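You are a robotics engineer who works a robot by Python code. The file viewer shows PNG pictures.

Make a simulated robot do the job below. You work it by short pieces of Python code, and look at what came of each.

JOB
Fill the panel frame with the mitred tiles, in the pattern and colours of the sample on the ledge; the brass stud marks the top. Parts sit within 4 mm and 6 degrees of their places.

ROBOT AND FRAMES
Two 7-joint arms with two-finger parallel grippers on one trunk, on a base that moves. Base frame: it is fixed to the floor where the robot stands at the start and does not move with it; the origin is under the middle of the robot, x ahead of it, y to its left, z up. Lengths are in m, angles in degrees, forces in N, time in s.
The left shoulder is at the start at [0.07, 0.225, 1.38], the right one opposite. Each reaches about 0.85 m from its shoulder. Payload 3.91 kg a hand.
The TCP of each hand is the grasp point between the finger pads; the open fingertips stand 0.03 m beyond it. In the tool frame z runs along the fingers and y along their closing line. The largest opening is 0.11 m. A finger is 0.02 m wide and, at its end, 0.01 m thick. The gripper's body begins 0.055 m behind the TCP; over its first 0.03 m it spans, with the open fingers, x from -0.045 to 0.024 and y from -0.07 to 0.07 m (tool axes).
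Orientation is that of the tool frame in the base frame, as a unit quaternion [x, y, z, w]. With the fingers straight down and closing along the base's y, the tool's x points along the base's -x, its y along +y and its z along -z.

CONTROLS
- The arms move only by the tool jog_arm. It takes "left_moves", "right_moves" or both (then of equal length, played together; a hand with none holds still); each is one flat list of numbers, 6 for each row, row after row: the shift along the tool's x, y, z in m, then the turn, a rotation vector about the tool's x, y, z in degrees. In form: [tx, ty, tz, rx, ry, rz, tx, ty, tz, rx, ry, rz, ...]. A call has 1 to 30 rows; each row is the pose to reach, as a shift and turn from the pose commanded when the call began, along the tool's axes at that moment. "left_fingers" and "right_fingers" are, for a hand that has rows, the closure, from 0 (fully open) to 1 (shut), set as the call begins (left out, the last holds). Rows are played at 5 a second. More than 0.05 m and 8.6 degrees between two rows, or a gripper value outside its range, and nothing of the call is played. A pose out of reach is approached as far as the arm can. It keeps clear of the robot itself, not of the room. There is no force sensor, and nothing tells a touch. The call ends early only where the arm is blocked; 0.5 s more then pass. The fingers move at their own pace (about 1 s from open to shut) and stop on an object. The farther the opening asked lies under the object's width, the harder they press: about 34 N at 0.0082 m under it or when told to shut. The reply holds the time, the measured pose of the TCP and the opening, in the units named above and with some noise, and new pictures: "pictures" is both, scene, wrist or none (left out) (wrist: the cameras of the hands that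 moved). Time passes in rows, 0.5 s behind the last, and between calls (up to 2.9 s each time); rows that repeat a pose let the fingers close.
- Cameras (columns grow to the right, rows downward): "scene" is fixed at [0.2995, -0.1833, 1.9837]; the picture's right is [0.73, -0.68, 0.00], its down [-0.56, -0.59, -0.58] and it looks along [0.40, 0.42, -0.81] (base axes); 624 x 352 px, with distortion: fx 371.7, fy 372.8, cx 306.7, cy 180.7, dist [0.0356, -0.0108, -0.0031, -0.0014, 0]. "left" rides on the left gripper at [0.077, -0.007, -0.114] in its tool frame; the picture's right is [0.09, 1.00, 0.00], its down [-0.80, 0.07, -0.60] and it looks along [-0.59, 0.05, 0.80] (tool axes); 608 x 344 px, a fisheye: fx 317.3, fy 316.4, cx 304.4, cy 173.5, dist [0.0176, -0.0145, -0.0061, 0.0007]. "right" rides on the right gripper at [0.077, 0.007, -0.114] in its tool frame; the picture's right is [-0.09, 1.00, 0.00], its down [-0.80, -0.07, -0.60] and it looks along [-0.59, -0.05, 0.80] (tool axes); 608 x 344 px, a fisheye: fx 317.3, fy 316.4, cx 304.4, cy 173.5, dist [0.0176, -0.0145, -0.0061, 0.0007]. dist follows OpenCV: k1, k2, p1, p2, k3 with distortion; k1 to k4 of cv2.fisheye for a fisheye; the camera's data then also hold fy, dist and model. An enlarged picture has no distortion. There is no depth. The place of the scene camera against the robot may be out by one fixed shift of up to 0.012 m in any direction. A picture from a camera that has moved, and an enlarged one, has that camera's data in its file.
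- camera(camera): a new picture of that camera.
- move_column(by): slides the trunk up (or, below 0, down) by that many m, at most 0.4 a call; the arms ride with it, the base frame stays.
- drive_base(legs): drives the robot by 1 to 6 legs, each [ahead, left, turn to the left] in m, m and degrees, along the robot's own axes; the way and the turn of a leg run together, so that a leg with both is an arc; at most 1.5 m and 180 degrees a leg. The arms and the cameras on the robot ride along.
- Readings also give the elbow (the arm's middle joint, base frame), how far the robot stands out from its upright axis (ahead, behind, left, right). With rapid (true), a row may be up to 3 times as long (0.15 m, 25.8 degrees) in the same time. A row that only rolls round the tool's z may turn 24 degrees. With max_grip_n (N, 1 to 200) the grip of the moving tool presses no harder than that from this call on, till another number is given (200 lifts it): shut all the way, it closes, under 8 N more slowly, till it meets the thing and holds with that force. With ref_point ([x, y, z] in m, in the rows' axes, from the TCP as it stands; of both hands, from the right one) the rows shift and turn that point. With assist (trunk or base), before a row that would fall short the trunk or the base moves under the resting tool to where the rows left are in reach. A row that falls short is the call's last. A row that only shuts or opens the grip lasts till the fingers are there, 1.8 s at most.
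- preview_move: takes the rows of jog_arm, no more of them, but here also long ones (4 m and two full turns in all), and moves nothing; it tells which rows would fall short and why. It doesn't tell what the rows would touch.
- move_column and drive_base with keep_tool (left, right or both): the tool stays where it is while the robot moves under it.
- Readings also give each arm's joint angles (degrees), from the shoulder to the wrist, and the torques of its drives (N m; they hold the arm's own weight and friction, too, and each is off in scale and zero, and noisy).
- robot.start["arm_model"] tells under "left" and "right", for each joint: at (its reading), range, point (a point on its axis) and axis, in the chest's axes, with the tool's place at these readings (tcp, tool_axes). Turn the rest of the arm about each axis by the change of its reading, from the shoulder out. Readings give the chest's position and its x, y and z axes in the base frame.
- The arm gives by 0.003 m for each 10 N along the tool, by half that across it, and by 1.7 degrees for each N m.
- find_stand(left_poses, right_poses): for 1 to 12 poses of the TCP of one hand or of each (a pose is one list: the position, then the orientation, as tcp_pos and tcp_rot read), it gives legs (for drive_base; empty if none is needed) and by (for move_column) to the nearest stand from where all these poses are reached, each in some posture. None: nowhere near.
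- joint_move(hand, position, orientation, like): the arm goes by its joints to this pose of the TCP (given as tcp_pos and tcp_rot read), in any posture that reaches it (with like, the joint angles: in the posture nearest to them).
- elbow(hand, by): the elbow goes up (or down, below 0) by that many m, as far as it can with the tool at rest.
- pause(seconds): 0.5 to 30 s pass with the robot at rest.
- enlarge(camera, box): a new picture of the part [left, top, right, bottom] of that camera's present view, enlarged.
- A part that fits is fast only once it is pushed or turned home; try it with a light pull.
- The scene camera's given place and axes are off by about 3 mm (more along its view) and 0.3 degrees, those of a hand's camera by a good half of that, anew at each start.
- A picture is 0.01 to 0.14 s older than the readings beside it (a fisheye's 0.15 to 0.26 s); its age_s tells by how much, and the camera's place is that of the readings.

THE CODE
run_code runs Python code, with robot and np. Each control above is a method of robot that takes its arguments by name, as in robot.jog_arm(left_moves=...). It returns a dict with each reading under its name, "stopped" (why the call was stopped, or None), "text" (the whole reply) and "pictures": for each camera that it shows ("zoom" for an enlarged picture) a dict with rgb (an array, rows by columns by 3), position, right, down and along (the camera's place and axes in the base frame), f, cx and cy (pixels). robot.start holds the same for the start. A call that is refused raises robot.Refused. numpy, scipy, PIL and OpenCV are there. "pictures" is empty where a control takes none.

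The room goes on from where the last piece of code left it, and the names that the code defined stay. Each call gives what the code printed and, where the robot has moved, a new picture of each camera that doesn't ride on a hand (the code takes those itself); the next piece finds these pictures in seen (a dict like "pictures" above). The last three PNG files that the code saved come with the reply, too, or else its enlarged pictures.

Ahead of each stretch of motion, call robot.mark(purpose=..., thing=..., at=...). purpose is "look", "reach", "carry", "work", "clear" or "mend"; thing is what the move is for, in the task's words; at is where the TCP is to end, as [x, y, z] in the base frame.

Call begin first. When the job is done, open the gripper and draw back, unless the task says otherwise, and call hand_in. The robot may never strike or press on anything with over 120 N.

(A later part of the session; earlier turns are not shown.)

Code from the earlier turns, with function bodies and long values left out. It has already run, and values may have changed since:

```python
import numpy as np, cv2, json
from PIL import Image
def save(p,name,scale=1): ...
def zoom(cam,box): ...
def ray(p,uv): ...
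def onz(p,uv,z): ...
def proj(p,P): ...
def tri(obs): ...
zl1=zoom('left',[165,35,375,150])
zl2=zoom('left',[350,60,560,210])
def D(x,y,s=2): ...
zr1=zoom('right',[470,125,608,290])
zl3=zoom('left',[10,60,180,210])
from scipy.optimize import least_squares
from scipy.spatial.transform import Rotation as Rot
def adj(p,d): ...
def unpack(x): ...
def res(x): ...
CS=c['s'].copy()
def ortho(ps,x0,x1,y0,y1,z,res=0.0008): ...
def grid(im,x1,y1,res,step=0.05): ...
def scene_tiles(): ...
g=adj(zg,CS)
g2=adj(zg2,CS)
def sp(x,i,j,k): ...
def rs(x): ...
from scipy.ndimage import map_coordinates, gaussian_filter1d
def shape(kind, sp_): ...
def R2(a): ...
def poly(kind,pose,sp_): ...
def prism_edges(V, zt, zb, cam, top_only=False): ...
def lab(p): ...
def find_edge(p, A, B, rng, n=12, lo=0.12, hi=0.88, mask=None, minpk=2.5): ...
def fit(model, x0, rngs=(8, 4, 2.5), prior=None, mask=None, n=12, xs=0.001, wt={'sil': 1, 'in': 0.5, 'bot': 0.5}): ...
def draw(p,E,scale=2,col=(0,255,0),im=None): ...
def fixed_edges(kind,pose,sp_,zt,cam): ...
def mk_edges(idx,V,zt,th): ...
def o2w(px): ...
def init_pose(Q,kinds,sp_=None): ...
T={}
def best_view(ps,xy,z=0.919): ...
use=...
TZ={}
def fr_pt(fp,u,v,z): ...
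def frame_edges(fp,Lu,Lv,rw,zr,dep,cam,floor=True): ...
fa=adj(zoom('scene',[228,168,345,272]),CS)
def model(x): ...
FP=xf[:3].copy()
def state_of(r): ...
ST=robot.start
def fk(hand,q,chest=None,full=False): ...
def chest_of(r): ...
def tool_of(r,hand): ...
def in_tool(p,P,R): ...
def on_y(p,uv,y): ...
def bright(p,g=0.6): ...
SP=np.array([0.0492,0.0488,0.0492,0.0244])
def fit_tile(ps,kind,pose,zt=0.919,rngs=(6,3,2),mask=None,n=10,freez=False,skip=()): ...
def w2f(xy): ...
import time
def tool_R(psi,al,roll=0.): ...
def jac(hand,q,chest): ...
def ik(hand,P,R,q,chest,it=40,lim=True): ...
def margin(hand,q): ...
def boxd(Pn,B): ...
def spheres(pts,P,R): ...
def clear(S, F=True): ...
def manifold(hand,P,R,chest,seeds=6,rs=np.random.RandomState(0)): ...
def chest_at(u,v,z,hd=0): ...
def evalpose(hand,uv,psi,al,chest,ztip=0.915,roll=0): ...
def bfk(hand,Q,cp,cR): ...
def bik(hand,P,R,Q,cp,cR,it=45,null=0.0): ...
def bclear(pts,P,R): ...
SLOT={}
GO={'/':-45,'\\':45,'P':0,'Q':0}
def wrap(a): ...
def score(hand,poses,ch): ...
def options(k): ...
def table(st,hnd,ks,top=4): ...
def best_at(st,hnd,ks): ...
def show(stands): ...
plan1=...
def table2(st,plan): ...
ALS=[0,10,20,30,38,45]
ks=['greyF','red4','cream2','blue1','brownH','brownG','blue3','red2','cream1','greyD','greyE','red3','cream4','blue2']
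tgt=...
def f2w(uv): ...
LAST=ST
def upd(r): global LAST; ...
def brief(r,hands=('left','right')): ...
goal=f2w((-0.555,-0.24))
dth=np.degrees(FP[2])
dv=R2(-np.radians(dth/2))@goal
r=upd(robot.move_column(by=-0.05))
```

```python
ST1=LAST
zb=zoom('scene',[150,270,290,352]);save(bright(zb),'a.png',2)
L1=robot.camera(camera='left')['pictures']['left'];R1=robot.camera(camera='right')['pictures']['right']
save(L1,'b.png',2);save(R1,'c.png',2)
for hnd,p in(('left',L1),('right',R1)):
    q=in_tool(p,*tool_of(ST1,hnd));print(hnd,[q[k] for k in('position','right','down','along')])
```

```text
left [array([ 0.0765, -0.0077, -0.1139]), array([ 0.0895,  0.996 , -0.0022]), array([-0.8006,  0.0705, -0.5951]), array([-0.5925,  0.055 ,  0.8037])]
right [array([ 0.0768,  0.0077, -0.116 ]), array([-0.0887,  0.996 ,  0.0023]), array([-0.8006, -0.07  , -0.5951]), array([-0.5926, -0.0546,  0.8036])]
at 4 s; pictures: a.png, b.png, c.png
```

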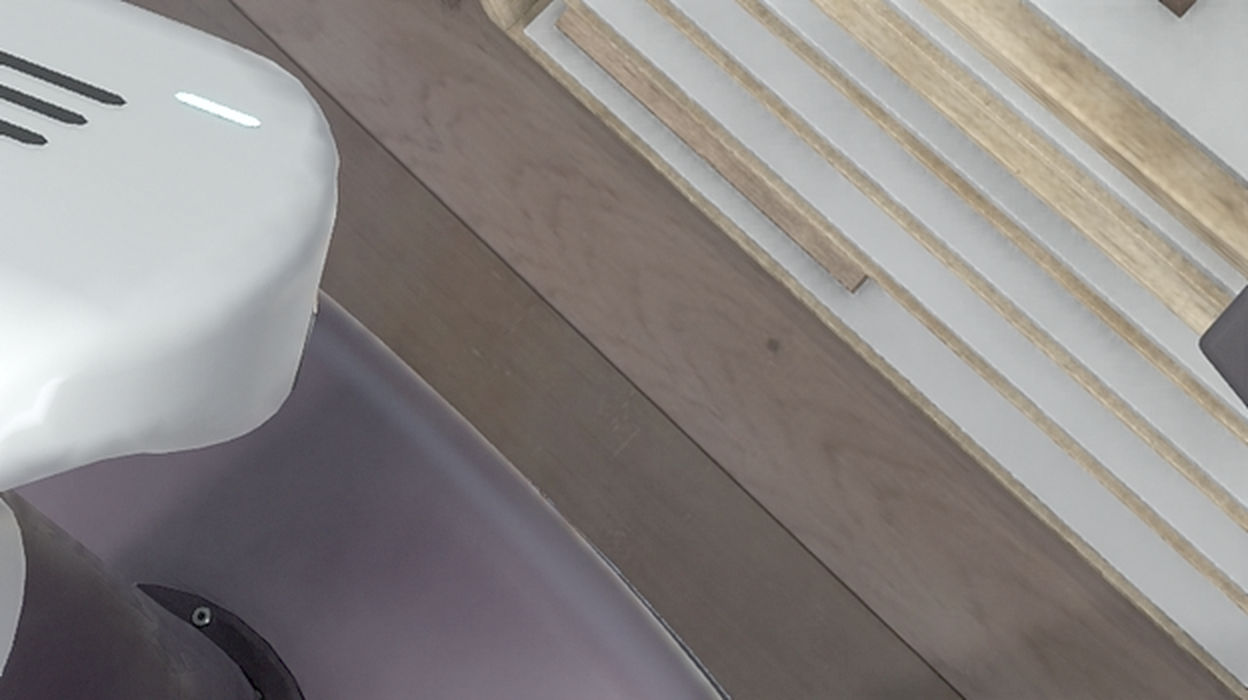

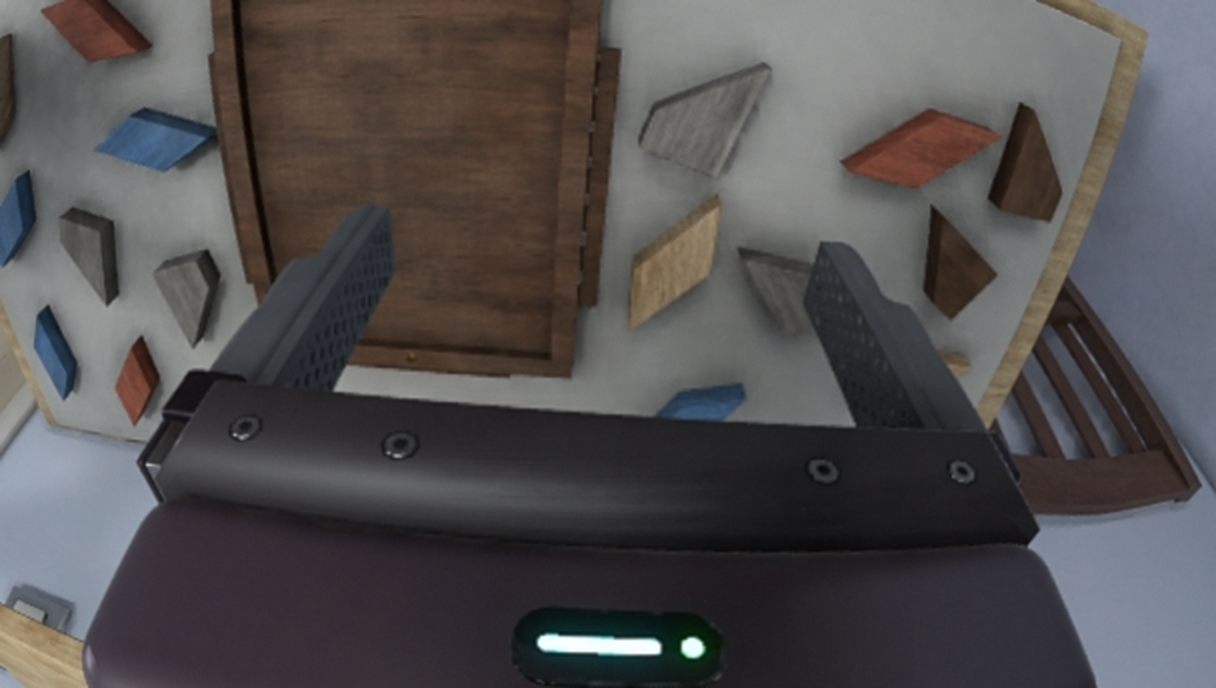

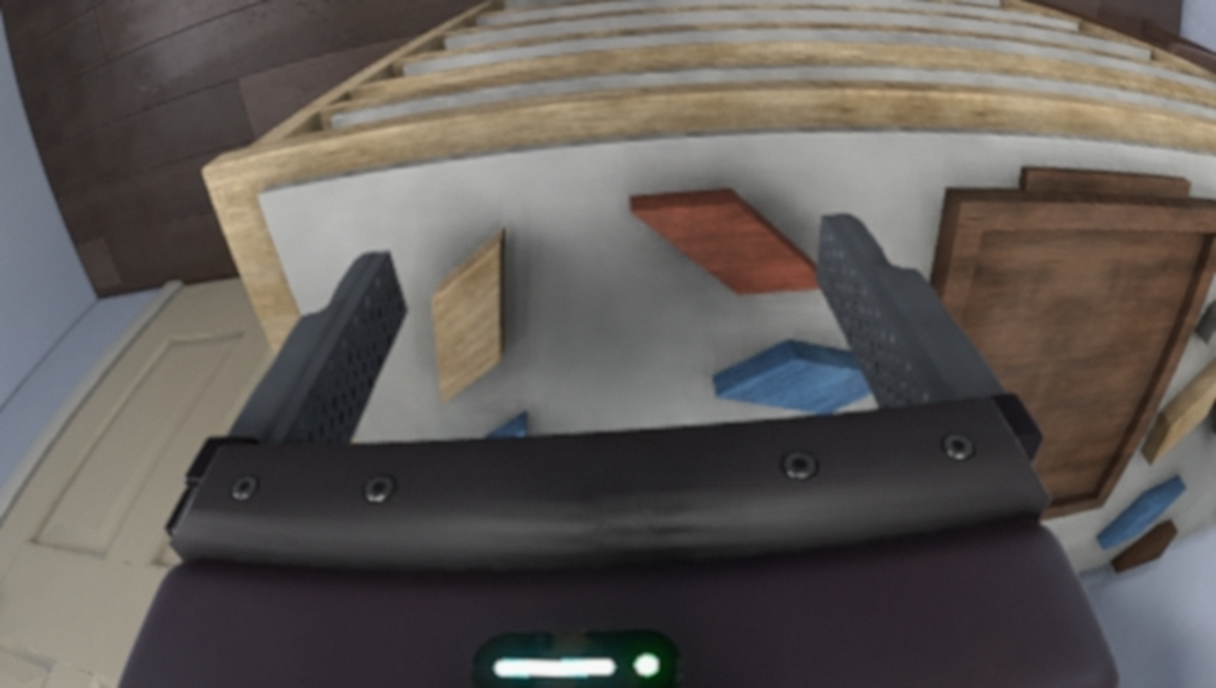

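```python
zba=adj(zb,CS)
for z in(0.2,0.3): print(z,[R2(-FP[2])@(onz(zba,D(*q),z)[0,:2]-[0.156,0.019]) for q in[(320,290),(540,490),(725,700)]])
zl4=zoom('left',[0,280,80,344]);save(zl4,'a.png',2)
zl5=zoom('left',[110,0,310,200]);zl6=zoom('left',[305,20,545,190]);zl7=zoom('left',[0,0,125,215])
zr3=zoom('right',[200,75,420,215]);zr4=zoom('right',[455,70,608,270])
save(zl5,'b.png',2);save(zr3,'c.png',2)
```

```text
0.2 [array([0.1769, 0.5932]), array([0.1828, 0.4181]), array([0.1735, 0.2654])]
0.3 [array([0.1737, 0.5479]), array([0.1793, 0.3825]), array([0.1705, 0.2384])]
at 4 s; pictures: a.png, b.png, c.png
```

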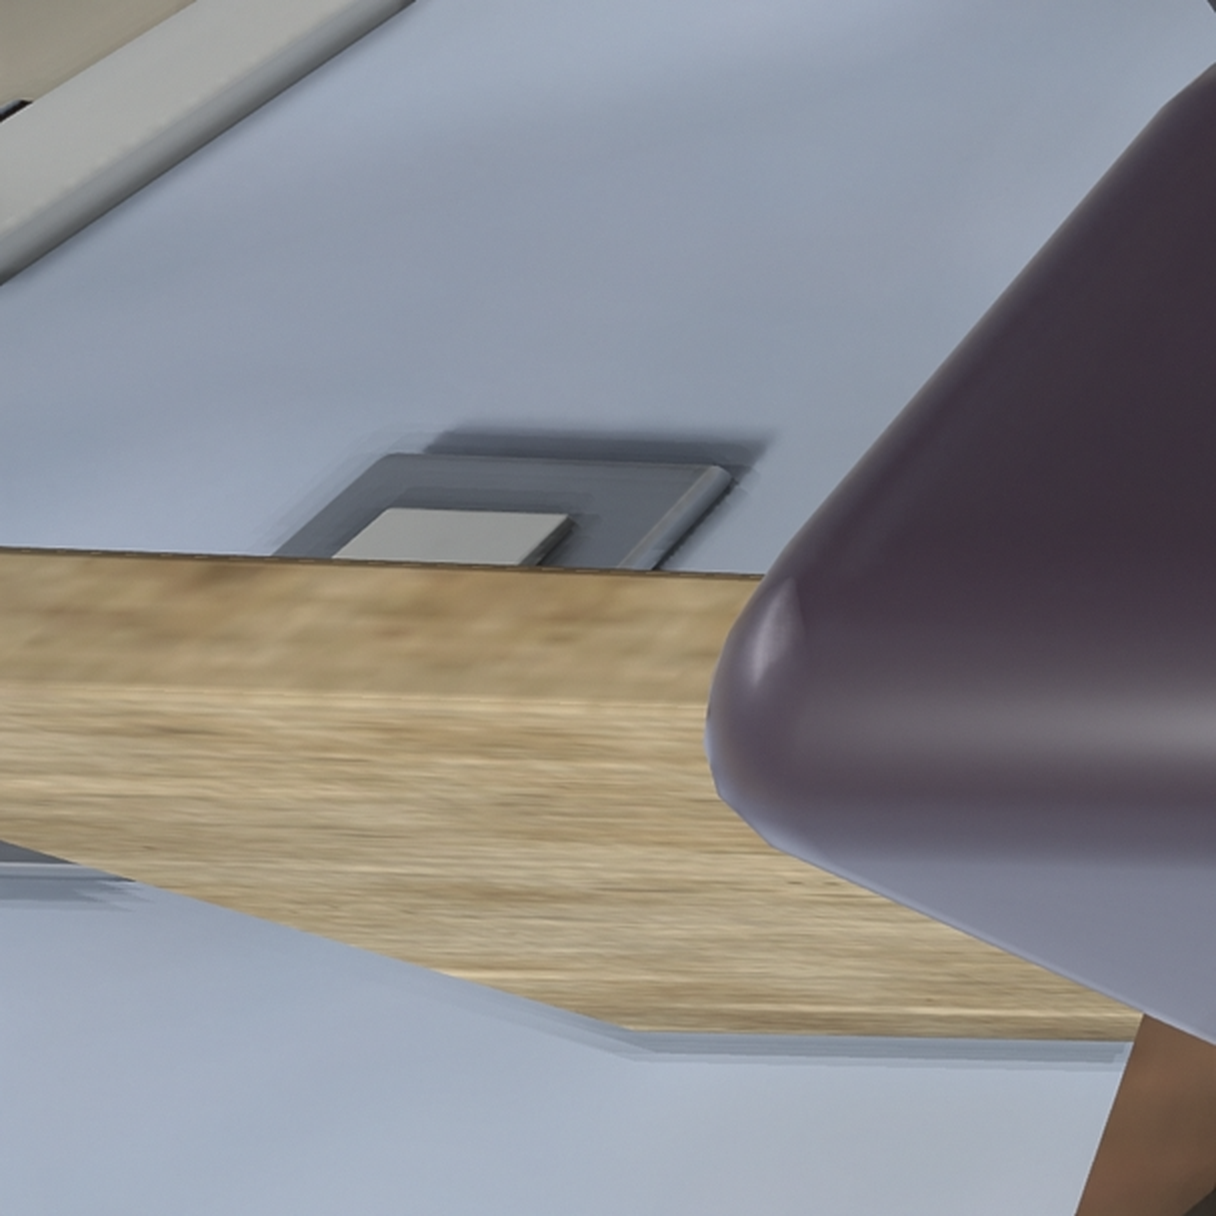

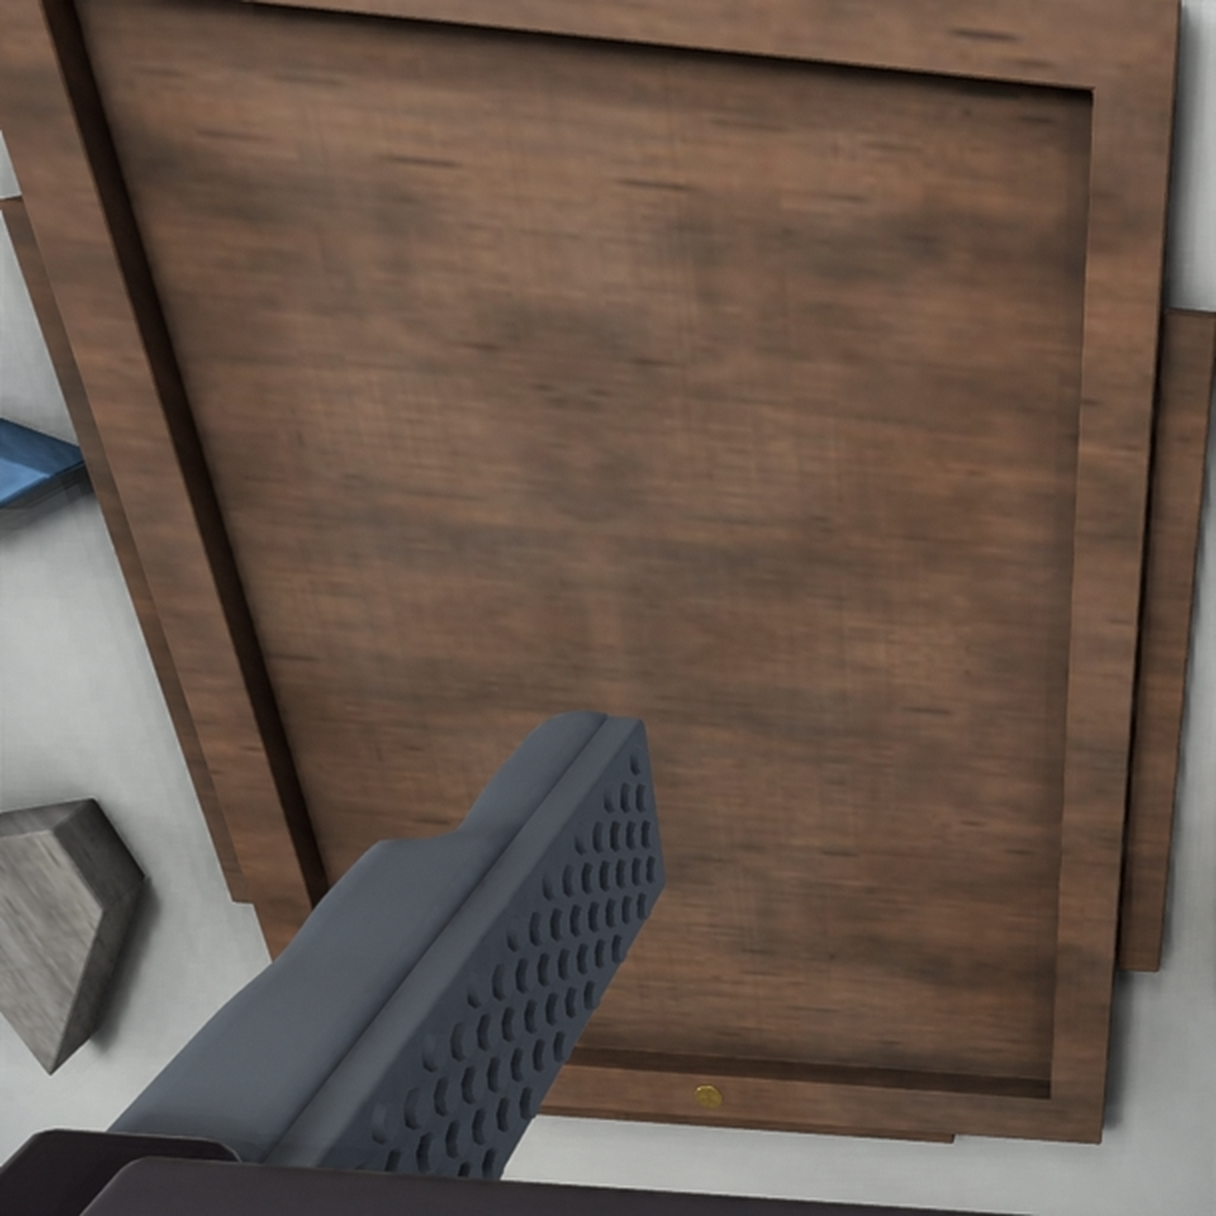

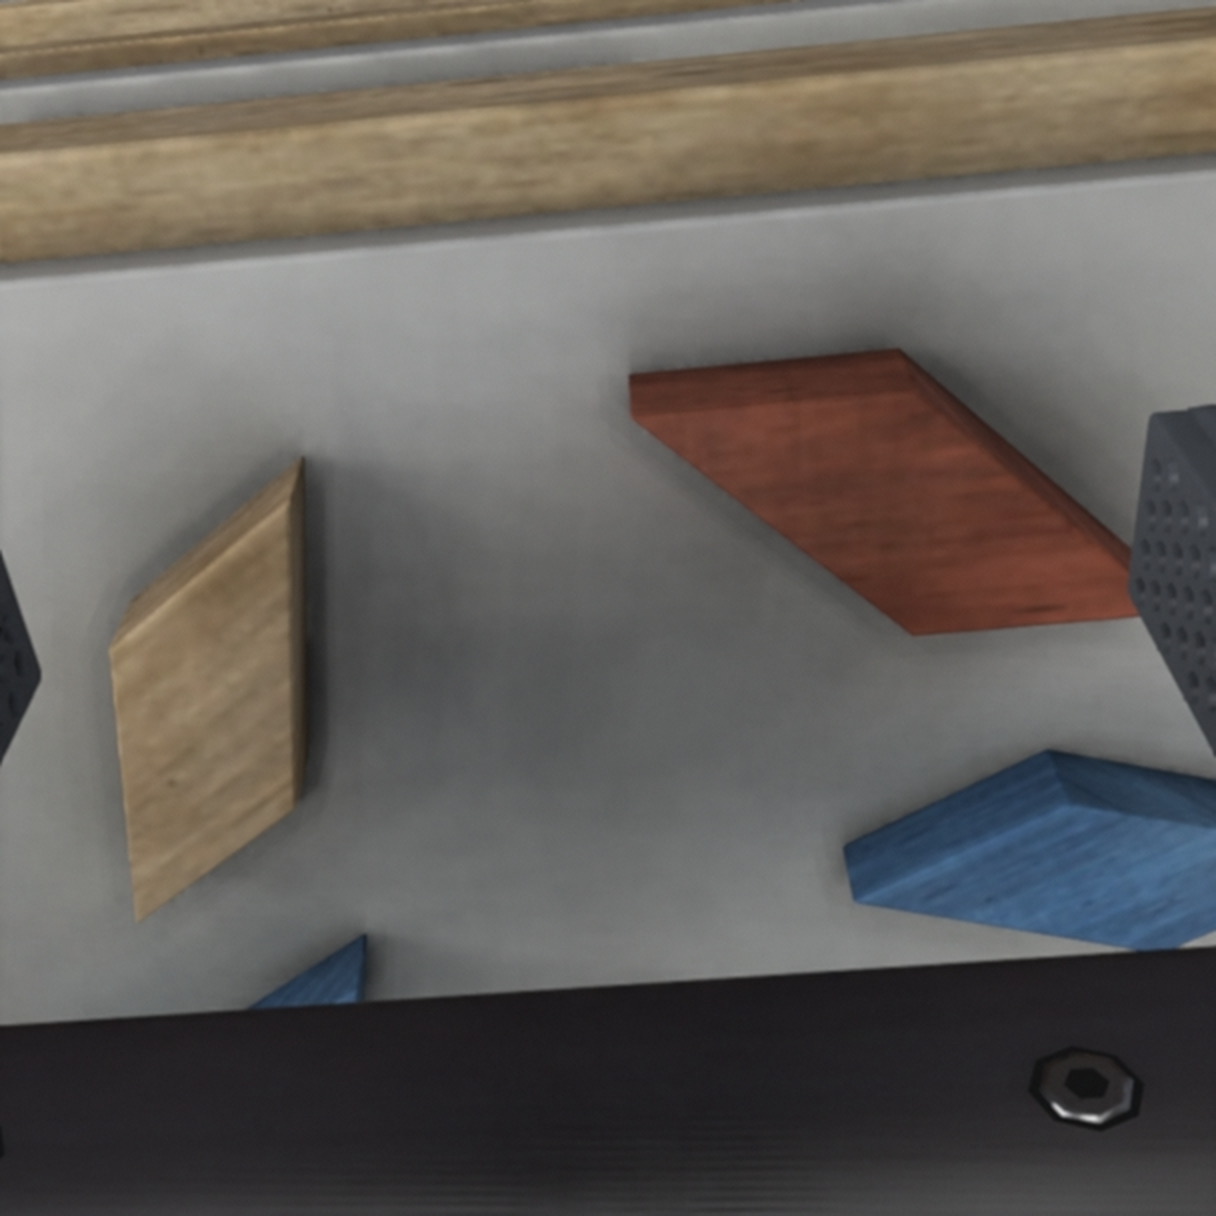

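```python
def camR(p):
    M=np.c_[p['right'],p['down'],p['along']];U,_,Vt=np.linalg.svd(M);return U@Vt
def _mk(r,d,a):
    U,_,Vt=np.linalg.svd(np.c_[r,d,a]);return U@Vt
MOUNT={'left':(np.array([0.077,-0.007,-0.114]),_mk([0.0888,0.996,-0.0005],[-0.8003,0.0710,-0.5953],[-0.593,0.0535,0.8034])),
       'right':(np.array([0.077,0.007,-0.1148]),_mk([-0.0888,0.996,0.0005],[-0.8003,-0.0710,-0.5953],[-0.593,-0.0535,0.8034]))}
def tool_from_pic(p,hand):
    t,Rm=MOUNT[hand];R=camR(p)@Rm.T;return np.array(p['position'])-R@t,R
def setcam(p,pos,Rc):
    q={k:v for k,v in p.items()};q['position']=pos;q['right'],q['down'],q['along']=Rc.T;return q
def rv(v): return cv2.Rodrigues(np.array(v,float))[0]
def cal_cam(p,hand,dm,dv=np.zeros(6)):
    # dm: mount correction in tool axes; dv: world correction of this view
    lab(p);P,R=tool_from_pic(p,hand)
    return setcam(p,np.array(p['position'])+R@dm[:3]+dv[:3],rv(dv[3:])@rv(R@dm[3:])@camR(p))
def box_hs(lo,hi,P=np.zeros(3),R=np.eye(3)):
    A=np.vstack([R.T,-R.T]);return A,np.r_[np.array(hi)+R.T@P,-(np.array(lo)+R.T@P)]
def prism_hs(V,zt,zb,m=0.):
    e=np.roll(V,-1,0)-V;nr=np.c_[e[:,1],-e[:,0]];nr/=np.linalg.norm(nr,axis=1,keepdims=True)
    return np.vstack([np.c_[nr,np.zeros(len(V))],[0,0,1],[0,0,-1]]),np.r_[(nr*V).sum(1)+m,zt+m,-zb+m]
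def grip_hs(P,R,w,m=0.0025):
    H=[box_hs([-0.045,-0.078,-0.13],[0.024+m,0.078,-0.055+m],P,R)]
    for lo,hi in(((-0.0105,0,-0.0),(0.0105,0.0105,0.03)),((-0.0125,0,-0.06),(0.0125,0.016,0.008))):
        for s_ in(1,-1):
            ys=sorted([s_*(w/2+lo[1]),s_*(w/2+hi[1])])
            H.append(box_hs(np.array([lo[0],ys[0],lo[2]])-m,np.array([hi[0],ys[1],hi[2]])+m,P,R))
    return H
def hidden(o,Pn,H,eps=3e-4):
    d=Pn-o;L=np.linalg.norm(d,axis=1);hid=np.zeros(len(Pn),bool)
    for A,b in H:
        den=d@A.T;num=b-A@o
        with np.errstate(divide='ignore',invalid='ignore'): t=num/den
        t0=np.where(den<0,t,-np.inf).max(1);t1=np.where(den>0,t,np.inf).min(1)
        hid|=(np.maximum(t0,0)<np.minimum(t1,1-eps/L))
    return hid
def measure(p,A,B,rng,H=(),step=10,ty='sil',minpk=2.0,first=False,inset=0.003):
    # edge points along A->B. The top face lies to the left of A->B seen from above.
    im=lab(p);Hh,W=im.shape[:2];Lw=np.linalg.norm(B-A)
    ends=proj(p,[A,B])
    if min((A-p['position'])@p['along'],(B-p['position'])@p['along'])<0.02: Lp=600
    else: Lp=min(np.linalg.norm(ends[1]-ends[0]),1500)
    n=int(np.clip(Lp/step,3,60));lo=min(inset/Lw,0.25)
    ed=np.linspace(lo,1-lo,n+1);ts=(ed[1:]+ed[:-1])/2
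    Pe=A+ed[:,None]*(B-A);ok=((Pe-p['position'])@p['along'])>0.02
    if len(H): ok&=~hidden(p['position'],Pe,H)
    ue=proj(p,Pe);ok&=(np.minimum(np.minimum(ue[:,0],W-1-ue[:,0]),np.minimum(ue[:,1],Hh-1-ue[:,1]))>rng+3)
    ok=ok[1:]&ok[:-1]
    if not ok.any(): return None
    ts=ts[ok];c_=proj(p,A+ts[:,None]*(B-A));dl=(ue[1:]-ue[:-1])[ok];d=dl/np.linalg.norm(dl,axis=1,keepdims=True)
    nr=np.c_[-d[:,1],d[:,0]]   # outward in the picture (seen from above)
    s=np.arange(-rng-2,rng+2.01,0.25);al=np.linspace(-.4,.4,7)
    q=c_[:,None,None]+s[None,:,None,None]*nr[:,None,None]+al[None,None,:,None]*dl[:,None,None]
    pr=np.stack([map_coordinates(im[...,k],[q[...,1],q[...,0]],order=1).mean(2) for k in range(3)],2)
    G=np.linalg.norm(gaussian_filter1d(pr,2,axis=1,order=1)*4,axis=2);out=[]
    for j,gr in enumerate(G):
        pk=np.where((gr[1:-1]>=gr[:-2])&(gr[1:-1]>gr[2:]))[0]+1;pk=pk[(np.abs(s[pk])<=rng)&(gr[pk]>minpk)]
        if not len(pk): continue
        if first: i=pk[gr[pk]>=0.45*gr[pk].max()][0]
        else: i=pk[np.argmax(gr[pk]*np.exp(-0.5*(s[pk]/(rng*0.8))**2))]
        den=gr[i-1]-2*gr[i]+gr[i+1];off=s[i]+0.125*(gr[i-1]-gr[i+1])/den
        out.append((ts[j],*(c_[j]+off*nr[j]),*nr[j],min(1,gr[i]/8)))
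    return np.array(out) if out else None
WT={'sil':1,'in':0.4,'bot':0.4,'out':0.7,'top':0.7}
def fit2(model,x0,rngs=(8,4,2.5),prior=None,occ=None,xs=1e-3,step=10,fs=0.5,verbose=False):
    # model(x)-> list of (view picture,A,B,type,id); occ(x,e)-> occluders
    x=np.array(x0,float)
    for rng in rngs:
        E=model(x);M=[measure(e[0],e[1],e[2],rng,occ(e) if occ else (),step,e[3],first=(e[3]=='top')) for e in E]
        def r(x,parts=False):
            o=[((proj(e[0],e[1]+m[:,:1]*(e[2]-e[1]))-m[:,1:3])*m[:,3:5]).sum(1)*(1 if parts else m[:,5]*WT[e[3]]) if m is not None else np.zeros(0) for e,m in zip(model(x),M)]
            if parts: return o
            if prior: o.append(prior(x))
            return np.concatenate(o)
        s=least_squares(r,x,loss='soft_l1',f_scale=fs,x_scale=xs,max_nfev=25);x=s.x
    s.E=model(x);s.M=M;s.parts=r(x,True)
    return x,s
def draw2(p,s,scale=2,gam=0.8):
    im=cv2.resize(bright(p,gam)['rgb'],None,fx=scale,fy=scale,interpolation=cv2.INTER_CUBIC)
    for e,m,r_ in zip(s.E,s.M,s.parts):
        if e[0]['rgb'] is not p['rgb'] or m is None: continue
        for q,rr in zip((proj(e[0],e[1]+m[:,:1]*(e[2]-e[1]))+0.5)*scale-0.5,r_):
            cv2.circle(im,(int(round(q[0]*16)),int(round(q[1]*16))),20,(0,255,0) if abs(rr)<0.8 else (255,0,255),-1,cv2.LINE_AA,4)
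    return im
def frame_idx(fp,cam,G):
    # which frame edges to use from this camera place
    c_=R2(-fp[2])@(cam[:2]-fp[:2]);out=[]
    for i,(ax,sg) in enumerate(((0,-1),(1,-1),(0,1),(1,1))):
        hi=G[ax]/2;out.append((i,'i',0));out.append((i,'o',0 ))
        if (hi-sg*c_[ax])>0.25*(cam[2]-0.92): out.append((i,'i',1))
        if (sg*c_[ax]-hi-G[2])>0.15*(cam[2]-0.92): pass
    return out
def frame_E(fp,zr,G,idx):
    # G: length, width, rim width, depth
    E=[]
    for i,k,b in idx:
        hu,hv=G[0]/2+(G[2] if k=='o' else 0),G[1]/2+(G[2] if k=='o' else 0);C=[(-hu,hv),(-hu,-hv),(hu,-hv),(hu,hv)]
        a,b2=C[i],C[(i+1)%4]
        if k=='i': a,b2=b2,a
        E.append((fr_pt(fp,*a,zr-b*G[3]),fr_pt(fp,*b2,zr-b*G[3]),'bot' if b else ('sil' if k=='i' else 'out'),'F%d%s%d'%(i,k,b)))
    return E
ST0=ST
views=[('left',0,zl1),('left',0,zl2),('left',0,zl3),('right',1,zr1),('left',2,zl5),('left',2,zl6),('left',2,zl7),('right',3,zr3),('right',3,zr4)]
GH={}
for hnd,vi,p in views: lab(p);GH[id(p['rgb'])]=grip_hs(*tool_from_pic(p,hnd),0.11,0.004)
for k in use: lab(TZ[k])
lab(fa)
tk=[k for k in T if k not in('brownB','red1','cream1','cream3','brownA','blue4')]
def inview(p,xy):
    uv=proj(p,[*xy,0.919])[0];return 20<uv[0]<588 and 20<uv[1]<588 and (np.r_[xy,0.919]-p['position'])@p['along']>0.03
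vt=[[(k,fixed_edges(T[k]['kind'],T[k]['pose'],SP,0.919,p['position'])) for k in tk if inview(p,T[k]['pose'][:2]) and not(hnd=='right' and T[k]['pose'][1]>0.4)] for hnd,vi,p in views]
st_=[(k,fixed_edges(T[k]['kind'],T[k]['pose'],SP,0.919,TZ[k]['position'])) for k in tk if k in TZ]
G0=np.array([0.251,0.2013,0.0156,0.0095])
fi=[frame_idx(FP,p['position'],G0) for hnd,vi,p in views];fis=frame_idx(FP,fa['position'],G0)
def unp(x): return dict(dm={'left':x[0:6],'right':x[6:12]},ds=x[12:18],dv=x[18:42].reshape(4,6),zm=x[42],th=x[43],hr=x[44],sp=x[45:49],G=x[49:53],fp=x[53:56],tp=dict(zip(tk,x[56:].reshape(-1,3))))
def model(x):
    u=unp(x);E=[];zt=u['zm']+u['th'];V={k:poly(T[k]['kind'],u['tp'][k],u['sp']) for k in tk}
    for (hnd,vi,p),tl,f_ in zip(views,vt,fi):
        q=cal_cam(p,hnd,u['dm'][hnd],u['dv'][vi])
        for k,ix in tl: E+=[(q,*e,k) for e in mk_edges(ix,V[k],zt,u['th'])]
        if p in () or any(p is z for z in(zl1,zr1,zl5,zr4)): E+=[(q,*e) for e in frame_E(u['fp'],u['zm']+u['hr'],u['G'],f_)]
    for k,ix in st_:
        q=adj(TZ[k],u['ds']);E+=[(q,*e,k) for e in mk_edges(ix,V[k],zt,u['th'])]
    q=adj(fa,u['ds']);E+=[(q,*e) for e in frame_E(u['fp'],u['zm']+u['hr'],u['G'],fis)]
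    return E
def prior(x):
    u=unp(x);return 0.5*np.r_[x[0:3]/.0015,x[3:6]/.003,x[6:9]/.0015,x[9:12]/.003,x[12:15]/.008,x[15:18]/.005,(u['dv']/np.array([.0004]*3+[.0012]*3)).ravel()]
TH_=[prism_hs(poly(T[k]['kind'],T[k]['pose'],SP),0.919,0.9) for k in T]
def occ(e): return GH.get(id(e[0]['rgb']),[])
x0=np.r_[np.zeros(42),0.901,0.0185,0.019,SP,G0,FP,np.concatenate([T[k]['pose'] for k in tk])]
t0=time.time()
x,s=fit2(model,x0,rngs=(9,4,2.5),prior=prior,occ=occ,step=20)
u=unp(x);print(time.time()-t0,np.sqrt(np.mean(s.fun**2)),len(s.fun))
for k in u:
    if k!='tp': print(k,u[k] if k in('dm','fp') else np.array(u[k])*1000)
Image.fromarray(np.vstack([np.hstack([draw2(p,s,1) for p in(zl5,zl6)]),np.hstack([draw2(p,s,1) for p in(zr3,zr4)])])).save('a.png')
```

```text
77.46996116638184 0.2542447733028609 1187
dm {'left': array([ 0.0001,  0.0002, -0.0032,  0.0029,  0.002 ,  0.0022]), 'right': array([-0.0003,  0.0001,  0.002 , -0.0043,  0.0017, -0.0002])}
ds [ 0.9832  2.47   -4.8442  1.1863  0.0844 -0.3323]
dv [[-0.0241 -0.1593  0.4844  0.0161 -0.4315 -0.6128]
 [ 0.2692  0.0626  0.2122  0.6396 -1.0305 -0.7514]
 [-0.0076  0.174  -0.2504 -0.4676  0.7216  0.2706]
 [-0.222  -0.0809 -0.3742 -0.3135  1.7248  0.792 ]]
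zm 905.5873057066634
th 19.01930770085874
hr 18.766792721489544
sp [48.6529 47.9526 48.6774 24.0671]
G [248.7992 199.6426  15.5801   9.4379]
fp [0.672  0.3201 0.1312]
at 4 s; pictures: a.png
```

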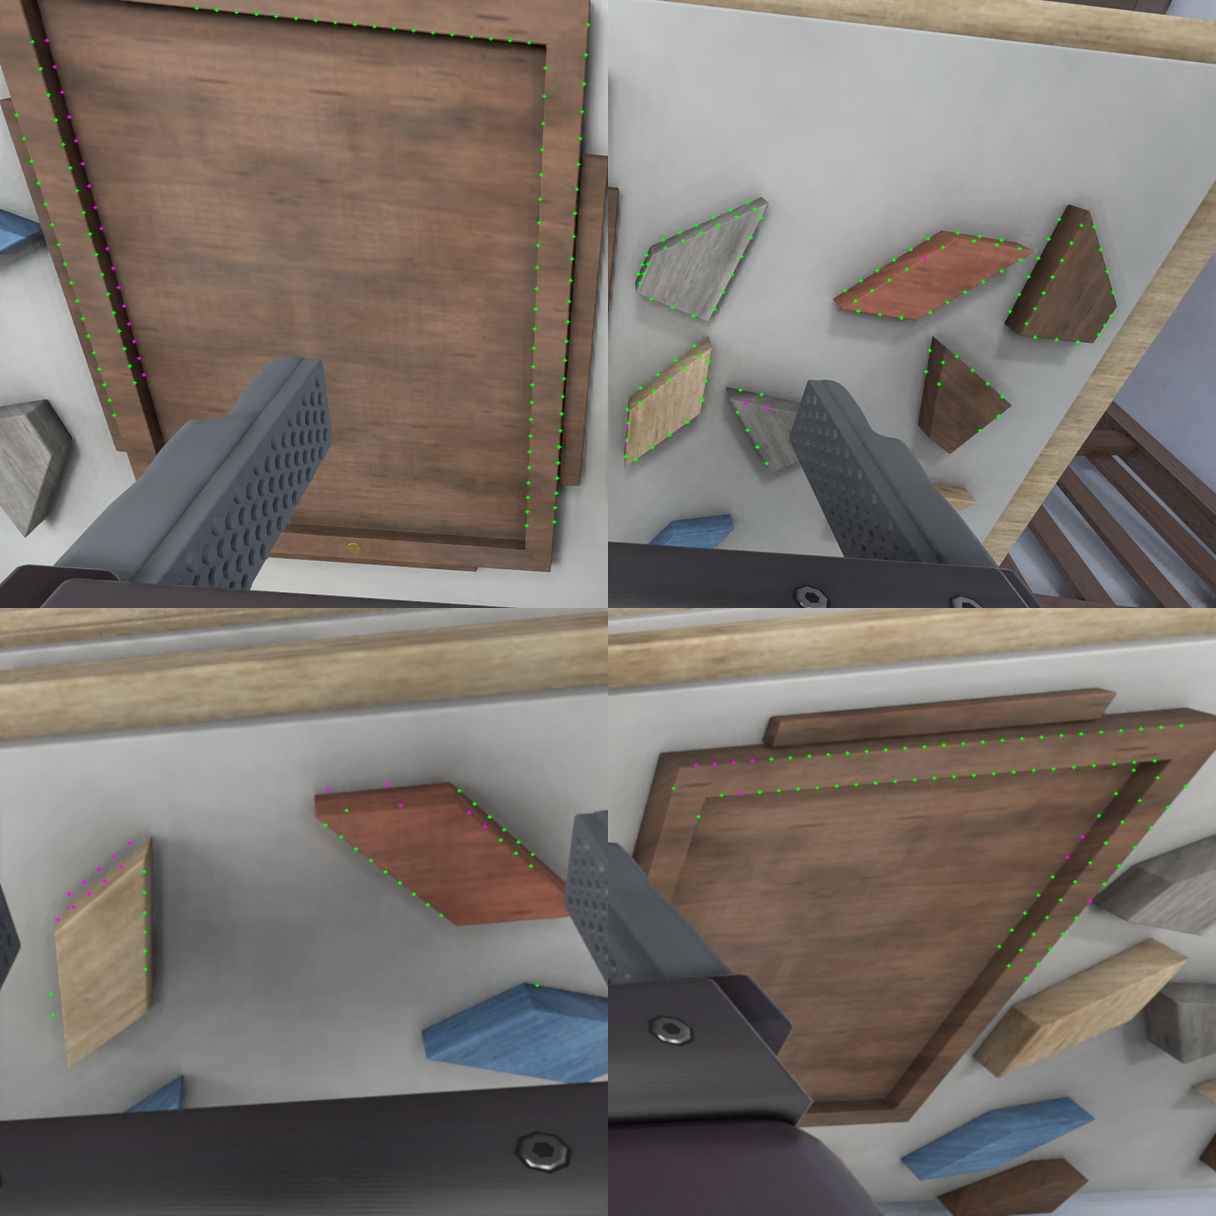

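```python
x1=x.copy()
# start the near right-hand view from clicked corners
for k,q in(('cream2',[(290,492),(293,805),(138,921),(110,650)]),('red3',[(632,414),(905,394),(1160,612),(915,635)])):
    Q=onz(zr3,[D(*a) for a in q],0.9225)[:,:2];print(k,init_pose(Q,[T[k]['kind']])[2],unp(x1)['tp'][k],[round(float(np.linalg.norm(Q[i]-Q[i-1])),4) for i in range(4)])
x0=x1.copy();x0[6:12]=0;x0[36:42]=0
for k,q in(('cream2',[(290,492),(293,805),(138,921),(110,650)]),('red3',[(632,414),(905,394),(1160,612),(915,635)])):
    i=tk.index(k);x0[56+3*i:58+3*i]=init_pose(onz(zr3,[D(*a) for a in q],x1[42]+x1[43])[:,:2],[T[k]['kind']])[2][:2]
x,s=fit2(model,x0,rngs=(12,6,3,2.5),prior=prior,occ=occ,step=24)
u=unp(x);print(np.sqrt(np.mean(s.fun**2)),len(s.fun))
for k in u:
    if k!='tp': print(k,u[k] if k in('dm','fp') else np.array(u[k])*1000)
cov=np.linalg.inv(s.jac.T@s.jac)*0.25;print('sd',np.sqrt(np.diag(cov))[[0,1,2,6,7,8,42,43,45,49,50]]*1000)
Image.fromarray(np.vstack([np.hstack([draw2(p,s,1) for p in(zl5,zl6)]),np.hstack([draw2(p,s,1) for p in(zr3,zr4)])])).save('a.png')
q=cal_cam(zl4,'left',u['dm']['left']);gg=adj(g,u['ds'])
Bk,e=tri([(q,D(632,1030)),(gg,D(688,123))]);print('ledge back-right',w2f(Bk),Bk[2],e)
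fr=onz(gg,D(489,352),Bk[2])[0];print('front-right',w2f(fr))
nu=np.r_[R2(FP[2])[:,0],0]
for uv in[(0,683),(705,703),(0,548),(760,576)]:
    d=ray(q,D(*uv))[0];X=q['position']+d*((fr-q['position'])@nu)/(d@nu);print(w2f(X),X[2])
```

```text
cream2 [ 0.6397 -0.0505 -0.8238] [ 0.6353 -0.0516  2.3074] [0.0498, 0.0701, 0.048, 0.0684]
red3 [ 0.5883  0.079  -1.4296] [ 0.5841  0.0787 -1.4288] [0.0697, 0.0464, 0.0677, 0.045]
0.23756666029756843 1025
dm {'left': array([-0.0011, -0.0001, -0.0013,  0.0031,  0.0019, -0.0006]), 'right': array([ 0.0008,  0.0004,  0.001 ,  0.0005, -0.0001,  0.0027])}
ds [ 4.6316  1.6669 -6.4777  1.1661  0.6251  2.8431]
dv [[ 0.0276 -0.2748  0.383   0.093  -0.6585 -0.3994]
 [ 0.1668  0.0891  0.2001  0.8171 -0.91   -0.2161]
 [ 0.0054  0.2672 -0.24   -0.6083  1.0103  0.5223]
 [-0.2262 -0.0888 -0.2946 -1.1604  0.704  -0.1122]]
zm 903.8126217045179
th 18.979837284542707
hr 18.67421068912299
sp [48.6285 48.0021 48.6581 24.0933]
G [248.7977 199.6879  15.6073   9.4596]
fp [0.6735 0.3204 0.1336]
sd [1.4289 1.1974 1.5712 1.4338 1.3426 1.5361 1.9879 0.1747 0.2138 0.9466 0.728 ]
ledge back-right [ 0.3045 -0.232 ] 1.2089570011024395 [np.float64(5.246046008404689e-06), np.float64(5.2460460082910815e-06)]
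front-right [ 0.0916 -0.2333]
[ 0.0916 -0.169 ] 1.2086518284667067
[ 0.0916 -0.0866] 1.2082545533473992
[ 0.0916 -0.1877] 1.194460908151122
[ 0.0916 -0.093 ] 1.1943356238895013
at 4 s; pictures: a.png
```

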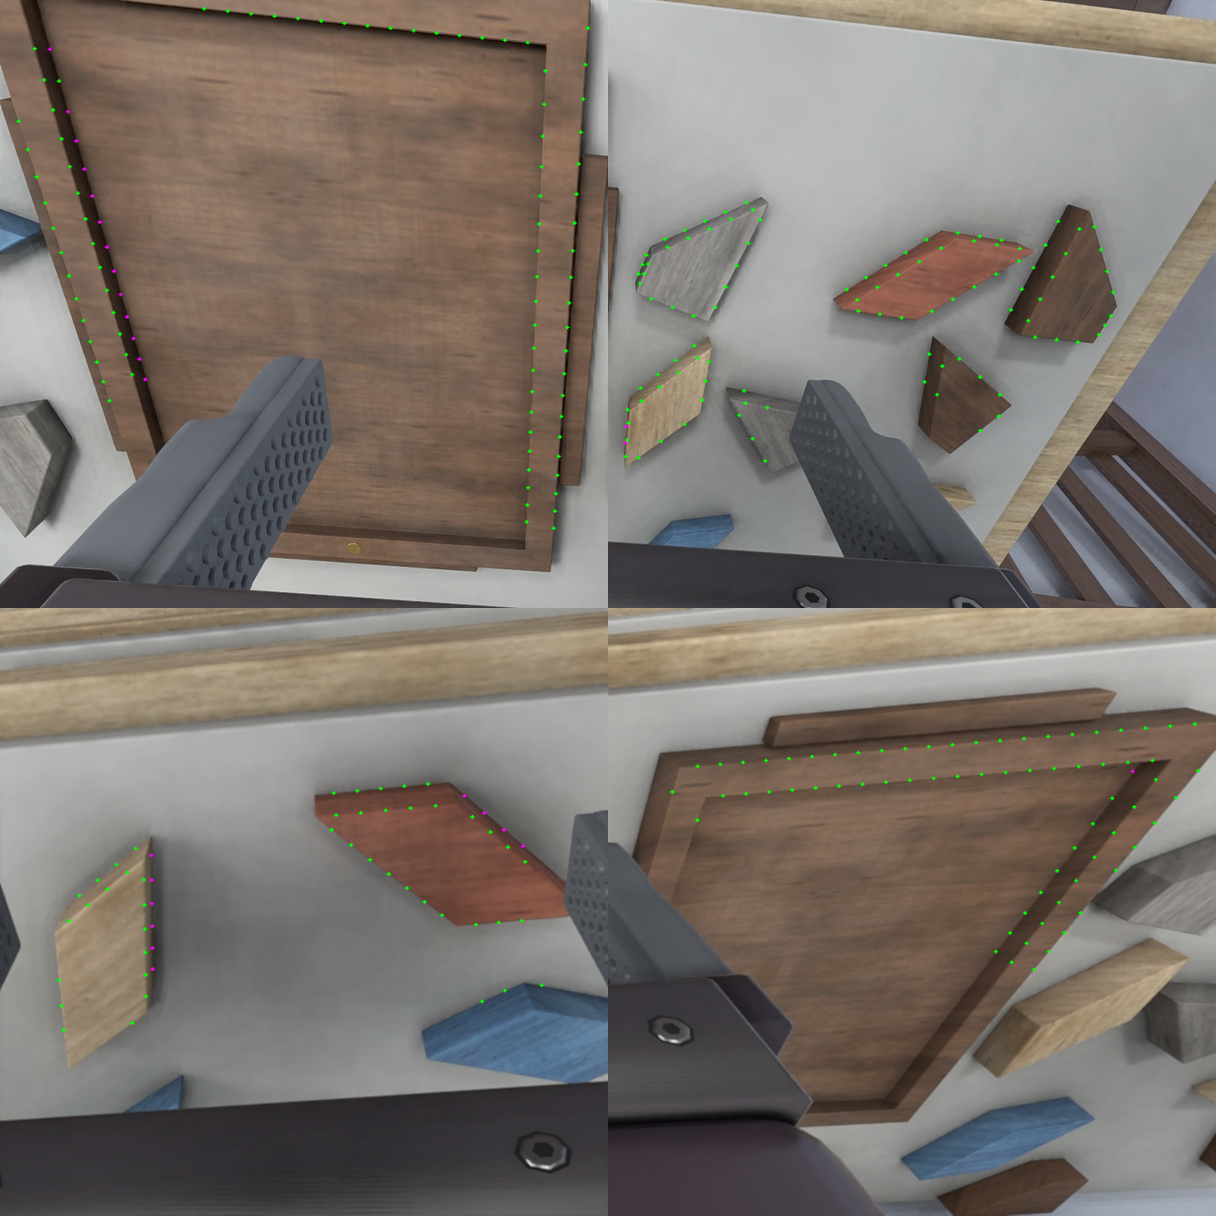

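```python
U0=u;DM={k:v.copy() for k,v in u['dm'].items()};DS=u['ds'].copy()
SP=u['sp'].copy();TH=0.0188;ZM=0.9038;ZT0=ZM+TH;ZR=ZM+0.0187;G=u['G'].copy();ZF=ZR-G[3];ZT1=ZF+TH
FP=u['fp'].copy()
for k in tk: T[k]['pose']=u['tp'][k].copy()
for k in('red1','cream1','cream3','brownA','blue4'):
    x_,e,E=fit_tile([adj(TZ[k],DS)],T[k]['kind'],T[k]['pose'],zt=ZT0);T[k]['pose']=x_
T['brownB']['pose']=fit_tile([adj(g2,DS)],'Q',T['brownB']['pose'],zt=ZT0,skip=[(0,3),(0,2)])[0] if False else T['brownB']['pose']
LEDGE=np.array([[0.09,0.32],[-0.236,0.236],[1.192,1.212]]);SAMP=np.array([[0.09,0.32],[-0.14,0.14],[1.2,1.52]]);WALL=0.303
PU=0.0496
for (ci,ri),s_ in SLOT.items():
    s_['pose'][1]=(2.5-ci)*PU;s_['pose'][0]=[2.5*PU-0.0005-SP[3]/2,PU,0,-PU,-(2.5*PU-0.0005-SP[3]/2)][ri-1]
CT=np.array([-0.0095,0,0.03])
def pose_of(k5):
    R=tool_R(np.radians(k5[3]),np.radians(k5[4]));return np.array(k5[:3])-R@CT,R
def key_of(P,R,psi_ref=0):
    y=R[:,1];psi=np.degrees(np.arctan2(y[0],-y[1]));psi=psi_ref+wrap(psi-psi_ref)
    h_=np.array([np.cos(np.radians(psi)),np.sin(np.radians(psi)),0])
    return np.r_[P+R@CT,psi,np.degrees(np.arctan2(R[:,2]@h_,-R[2,2]))]
CMD={};KEY={}
def resync(hand,psi_ref):
    CMD[hand]=tool_of(LAST,hand);KEY[hand]=key_of(*CMD[hand],psi_ref)
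resync('left',187);resync('right',187)
def sstep(t): t=np.clip(t,0,1);return t*t*(3-2*t)
def round_poly(keys,rad=0.025,n=40):
    # polyline through keys with rounded corners; returns dense keys
    K=[np.array(k,float) for k in keys];out=[K[0]]
    for i in range(1,len(K)-1):
        a,b,c_=K[i-1],K[i],K[i+1];la=max(np.linalg.norm((b-a)[:3]),1e-6);lc=max(np.linalg.norm((c_-b)[:3]),1e-6)
        r_=rad[i-1] if np.ndim(rad) else rad
        p0=b+(a-b)*min(r_/la,0.5);p1=b+(c_-b)*min(r_/lc,0.5)
        out+=list(np.linspace(out[-1],p0,n)[1:])
        out+=[(1-t)**2*p0+2*t*(1-t)*b+t*t*p1 for t in np.linspace(0,1,n)[1:]]
    out+=list(np.linspace(out[-1],K[-1],n)[1:]);return np.array(out)
def timed(dense,v=0.04,w=8.0,v0=0.35,v1=0.3,nmin=1):
    Ps=[pose_of(k) for k in dense]
    m=np.array([max(np.linalg.norm(b[0]-a[0])/v,np.linalg.norm(kb[:3]-ka[:3])/v,np.degrees(np.linalg.norm(cv2.Rodrigues(b[1]@a[1].T)[0]))/w) for a,b,ka,kb in zip(Ps[:-1],Ps[1:],dense[:-1],dense[1:])])
    S=np.r_[0,np.cumsum(m)];mid=(S[1:]+S[:-1])/2
    sp_=np.minimum(1,np.minimum(np.sqrt(v0**2+0.6*mid),np.sqrt(v1**2+0.5*(S[-1]-mid))))
    Tt=np.r_[0,np.cumsum(m/sp_)];n=max(int(np.ceil(Tt[-1])),nmin)
    return np.array([[np.interp(t,Tt,dense[:,j]) for j in range(5)] for t in np.linspace(0,Tt[-1],n+1)[1:]])
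def rows_of(hand,poses):
    P0,R0=CMD[hand]
    return [float(a) for P,R in poses for a in np.r_[R0.T@(P-P0),np.degrees(Rot.from_matrix(R0.T@R).as_rotvec())]]
def w2fS(S): 
    S=S.copy();S[:,:2]=(S[:,:2]-FP[:2])@R2(FP[2]);return S
def predict(hand,keys,null=0.1,q=None):
    ch=chest_of(LAST);q=np.array([LAST[hand+'_joint angles']] if q is None else [q],float);out=[]
    for k in keys:
        P,R=pose_of(k);q,ok,pts,mg=bik(hand,P[None],R[None],q,*ch,it=12,null=null)
        out.append((ok[0],mg[0],*clear(w2fS(spheres(pts[0],P,R))),*q[0]))
    return np.array(out)
def now_clear(hand):
    P,R,pts,axs=fk(hand,LAST[hand+'_joint angles'],chest_of(LAST),True);return np.round(clear(w2fS(spheres(pts,*tool_of(LAST,hand)))),3)
LOG=[]
def play(hand,keys,width=None,force=None,quiet=False):
    keys=np.atleast_2d(keys)
    for i in range(0,len(keys),30):
        ks_=keys[i:i+30];poses=[pose_of(k) for k in ks_];kw={hand+'_moves':rows_of(hand,poses)}
        if width is not None: kw[hand+'_fingers']=float(np.clip(1-width/0.11,0,1))
        if force is not None: kw['max_grip_n']=force
        r=upd(robot.jog_arm(**kw));CMD[hand]=poses[-1];KEY[hand]=ks_[-1].copy();LOG.append((hand,ks_[-1].copy(),{k:v for k,v in r.items() if k!='pictures'}))
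        km=key_of(*tool_of(r,hand),ks_[-1][3])
        if not quiet: print('t',r['t'],hand,'rows',len(ks_),'err mm',np.round((km-ks_[-1])[:3]*1000,1),'deg',np.round((km-ks_[-1])[3:],2),'w',r[hand+'_grip_width'],'q',r[hand+'_joint angles'],'clear',now_clear(hand),'chest z',r['chest position'][2])
        if r.get('stopped') or np.abs((km-ks_[-1])[:3]).max()>0.006:
            print(r['text'][:300]);raise RuntimeError('move ended off target')
    return r
def preview(hand,keys):
    keys=np.atleast_2d(keys);ix=np.unique(np.linspace(0,len(keys)-1,min(30,len(keys))).round().astype(int))
    return robot.preview_move(**{hand+'_moves':rows_of(hand,[pose_of(k) for k in keys[ix]])})['text']
def width_of(kind): return SP[0] if kind in 'PQ' else SP[1]*SP[0]/np.hypot(SP[0],SP[2])
def grasp_key(kind,pose,psi,al,d,zt):
    # psi: wanted heading (world, deg); snapped to the tile
    base=np.degrees(pose[2])+GO[kind];psi=base+180*round((psi-base)/180);flip=round((psi-base)/180)%2
    a=np.radians(max(al,0.01));fw=min(d/np.tan(a),0.019*np.cos(a)+ max(0,d-0.019*np.sin(a))*-np.tan(a));bk=d*np.tan(a)
    mid=(fw-bk)/2 if al<12 else (fw-bk)/3+0.0005
    off=-mid
    if kind in 'PQ':
        lim=SP[3]/2-0.002
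        off=(lim-fw) if not flip else (-lim+bk)
    h_=np.array([np.cos(np.radians(psi)),np.sin(np.radians(psi))])
    return np.r_[pose[:2]+h_*off,zt-d,psi,al]
HD=np.degrees(FP[2])
gk=grasp_key('Q',T['greyF']['pose'],-16+HD,35,0.0065,ZT0);hv=gk+[0,0,0.03,0,0]
k0=KEY['right'];mid=(k0+hv)/2;mid[2]=1.02
keys=timed(round_poly([k0,mid,hv],rad=0.1),w=8.4);print(len(keys),k0,hv)
print(predict('right',keys)[::3].round(2));print(preview('right',keys))
```

```text
26 [  0.5408   0.0179   1.037  187.5672   0.1143] [ 0.7521  0.0485  0.9461 -8.881  35.    ]
[[   1.      2.84    0.22    0.43    0.19  121.39   17.62 -122.39  118.16  -56.99   17.38 -169.16]
 [   1.     18.96    0.19    0.39    0.18  119.07   17.85 -123.55  110.71  -56.08   22.14 -153.04]
 [   1.     25.39    0.16    0.36    0.18  114.33   21.32 -121.61  104.42  -56.46   23.28 -136.22]
 [   1.     28.46    0.14    0.33    0.17  109.18   26.18 -118.25  100.99  -55.54   19.98 -118.3 ]
 [   1.     30.74    0.12    0.31    0.16  103.86   30.9  -114.46  100.33  -53.26   11.99  -99.15]
 [   1.     33.09    0.09    0.3     0.14   98.55   33.56 -111.13  100.95  -50.91   -0.18  -79.02]
 [   1.     33.15    0.08    0.28    0.13   93.4    32.05 -108.72  100.15  -50.85  -15.02  -57.49]
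 [   1.     27.44    0.07    0.26    0.1    88.54   24.93 -106.71   94.39  -56.56  -29.13  -33.23]
 [   1.     17.2     0.07    0.25    0.08   84.38   14.29 -105.02   82.26  -66.8   -37.11  -11.08]]
right hand would fall short: row 23 (row 23: joint 3, 7 at its end (1 is at the shoulder); short by 0.006 m and 195.0 degrees; another posture of the arm reaches the last pose; with assist the robot looks for a place from which the rows are in reach)
at 4 s; pictures: scene
```

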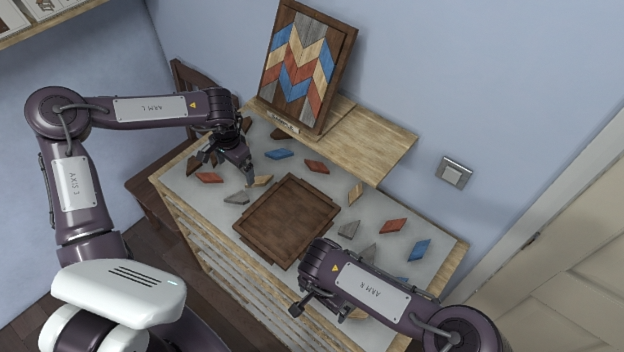

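```python
def rows_of(hand,poses):
    P0,R0=CMD[hand];out=[];prev=np.zeros(3)
    for P,R in poses:
        v=np.degrees(Rot.from_matrix(R0.T@R).as_rotvec());n_=np.linalg.norm(v)
        if n_>90:
            v2=v*(n_-360)/n_
            if np.linalg.norm(v2-prev)<np.linalg.norm(v-prev): v=v2
        prev=v;out+=[float(a) for a in np.r_[R0.T@(P-P0),v]]
    return out
keys=timed(round_poly([k0,mid,hv],rad=0.1),w=7.8)
rw=np.array(rows_of('right',[pose_of(k) for k in keys])).reshape(-1,6);print(len(keys),np.linalg.norm(np.diff(rw[:,3:],axis=0),axis=1).round(1))
print(preview('right',keys))
print(predict('right',keys)[-1].round(2))
print(score('right',[(w2f(hv),0.945,-16,35),(SLOT[(4,5)]['pose'][:2],0.945,0,35)],chest_at(-0.553,-0.231,1.328)))
```

```text
28 [6.  7.5 7.6 7.6 7.6 7.6 7.6 7.6 7.6 7.6 7.6 7.6 7.6 7.6 7.6 7.7 7.7 7.7 7.7 7.8 7.8 7.9 8.  8.1 7.5 5.6 3.6]
every row is in reach
[   1.     15.37    0.07    0.25    0.08   83.76   12.13 -104.91   79.39  -68.63  -37.82   -7.56]
(array([30.6867, 20.0722]), array([[ 32.8215,  13.0027, -47.1104,  88.095 , -20.214 , -84.3133, -99.3543],
       [ 35.1775,  -2.9278, -73.4148,  88.9823, -13.4603, -92.0082, -93.1507]]), array([0.0731, 0.1992]))
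at 4 s; pictures: scene
```

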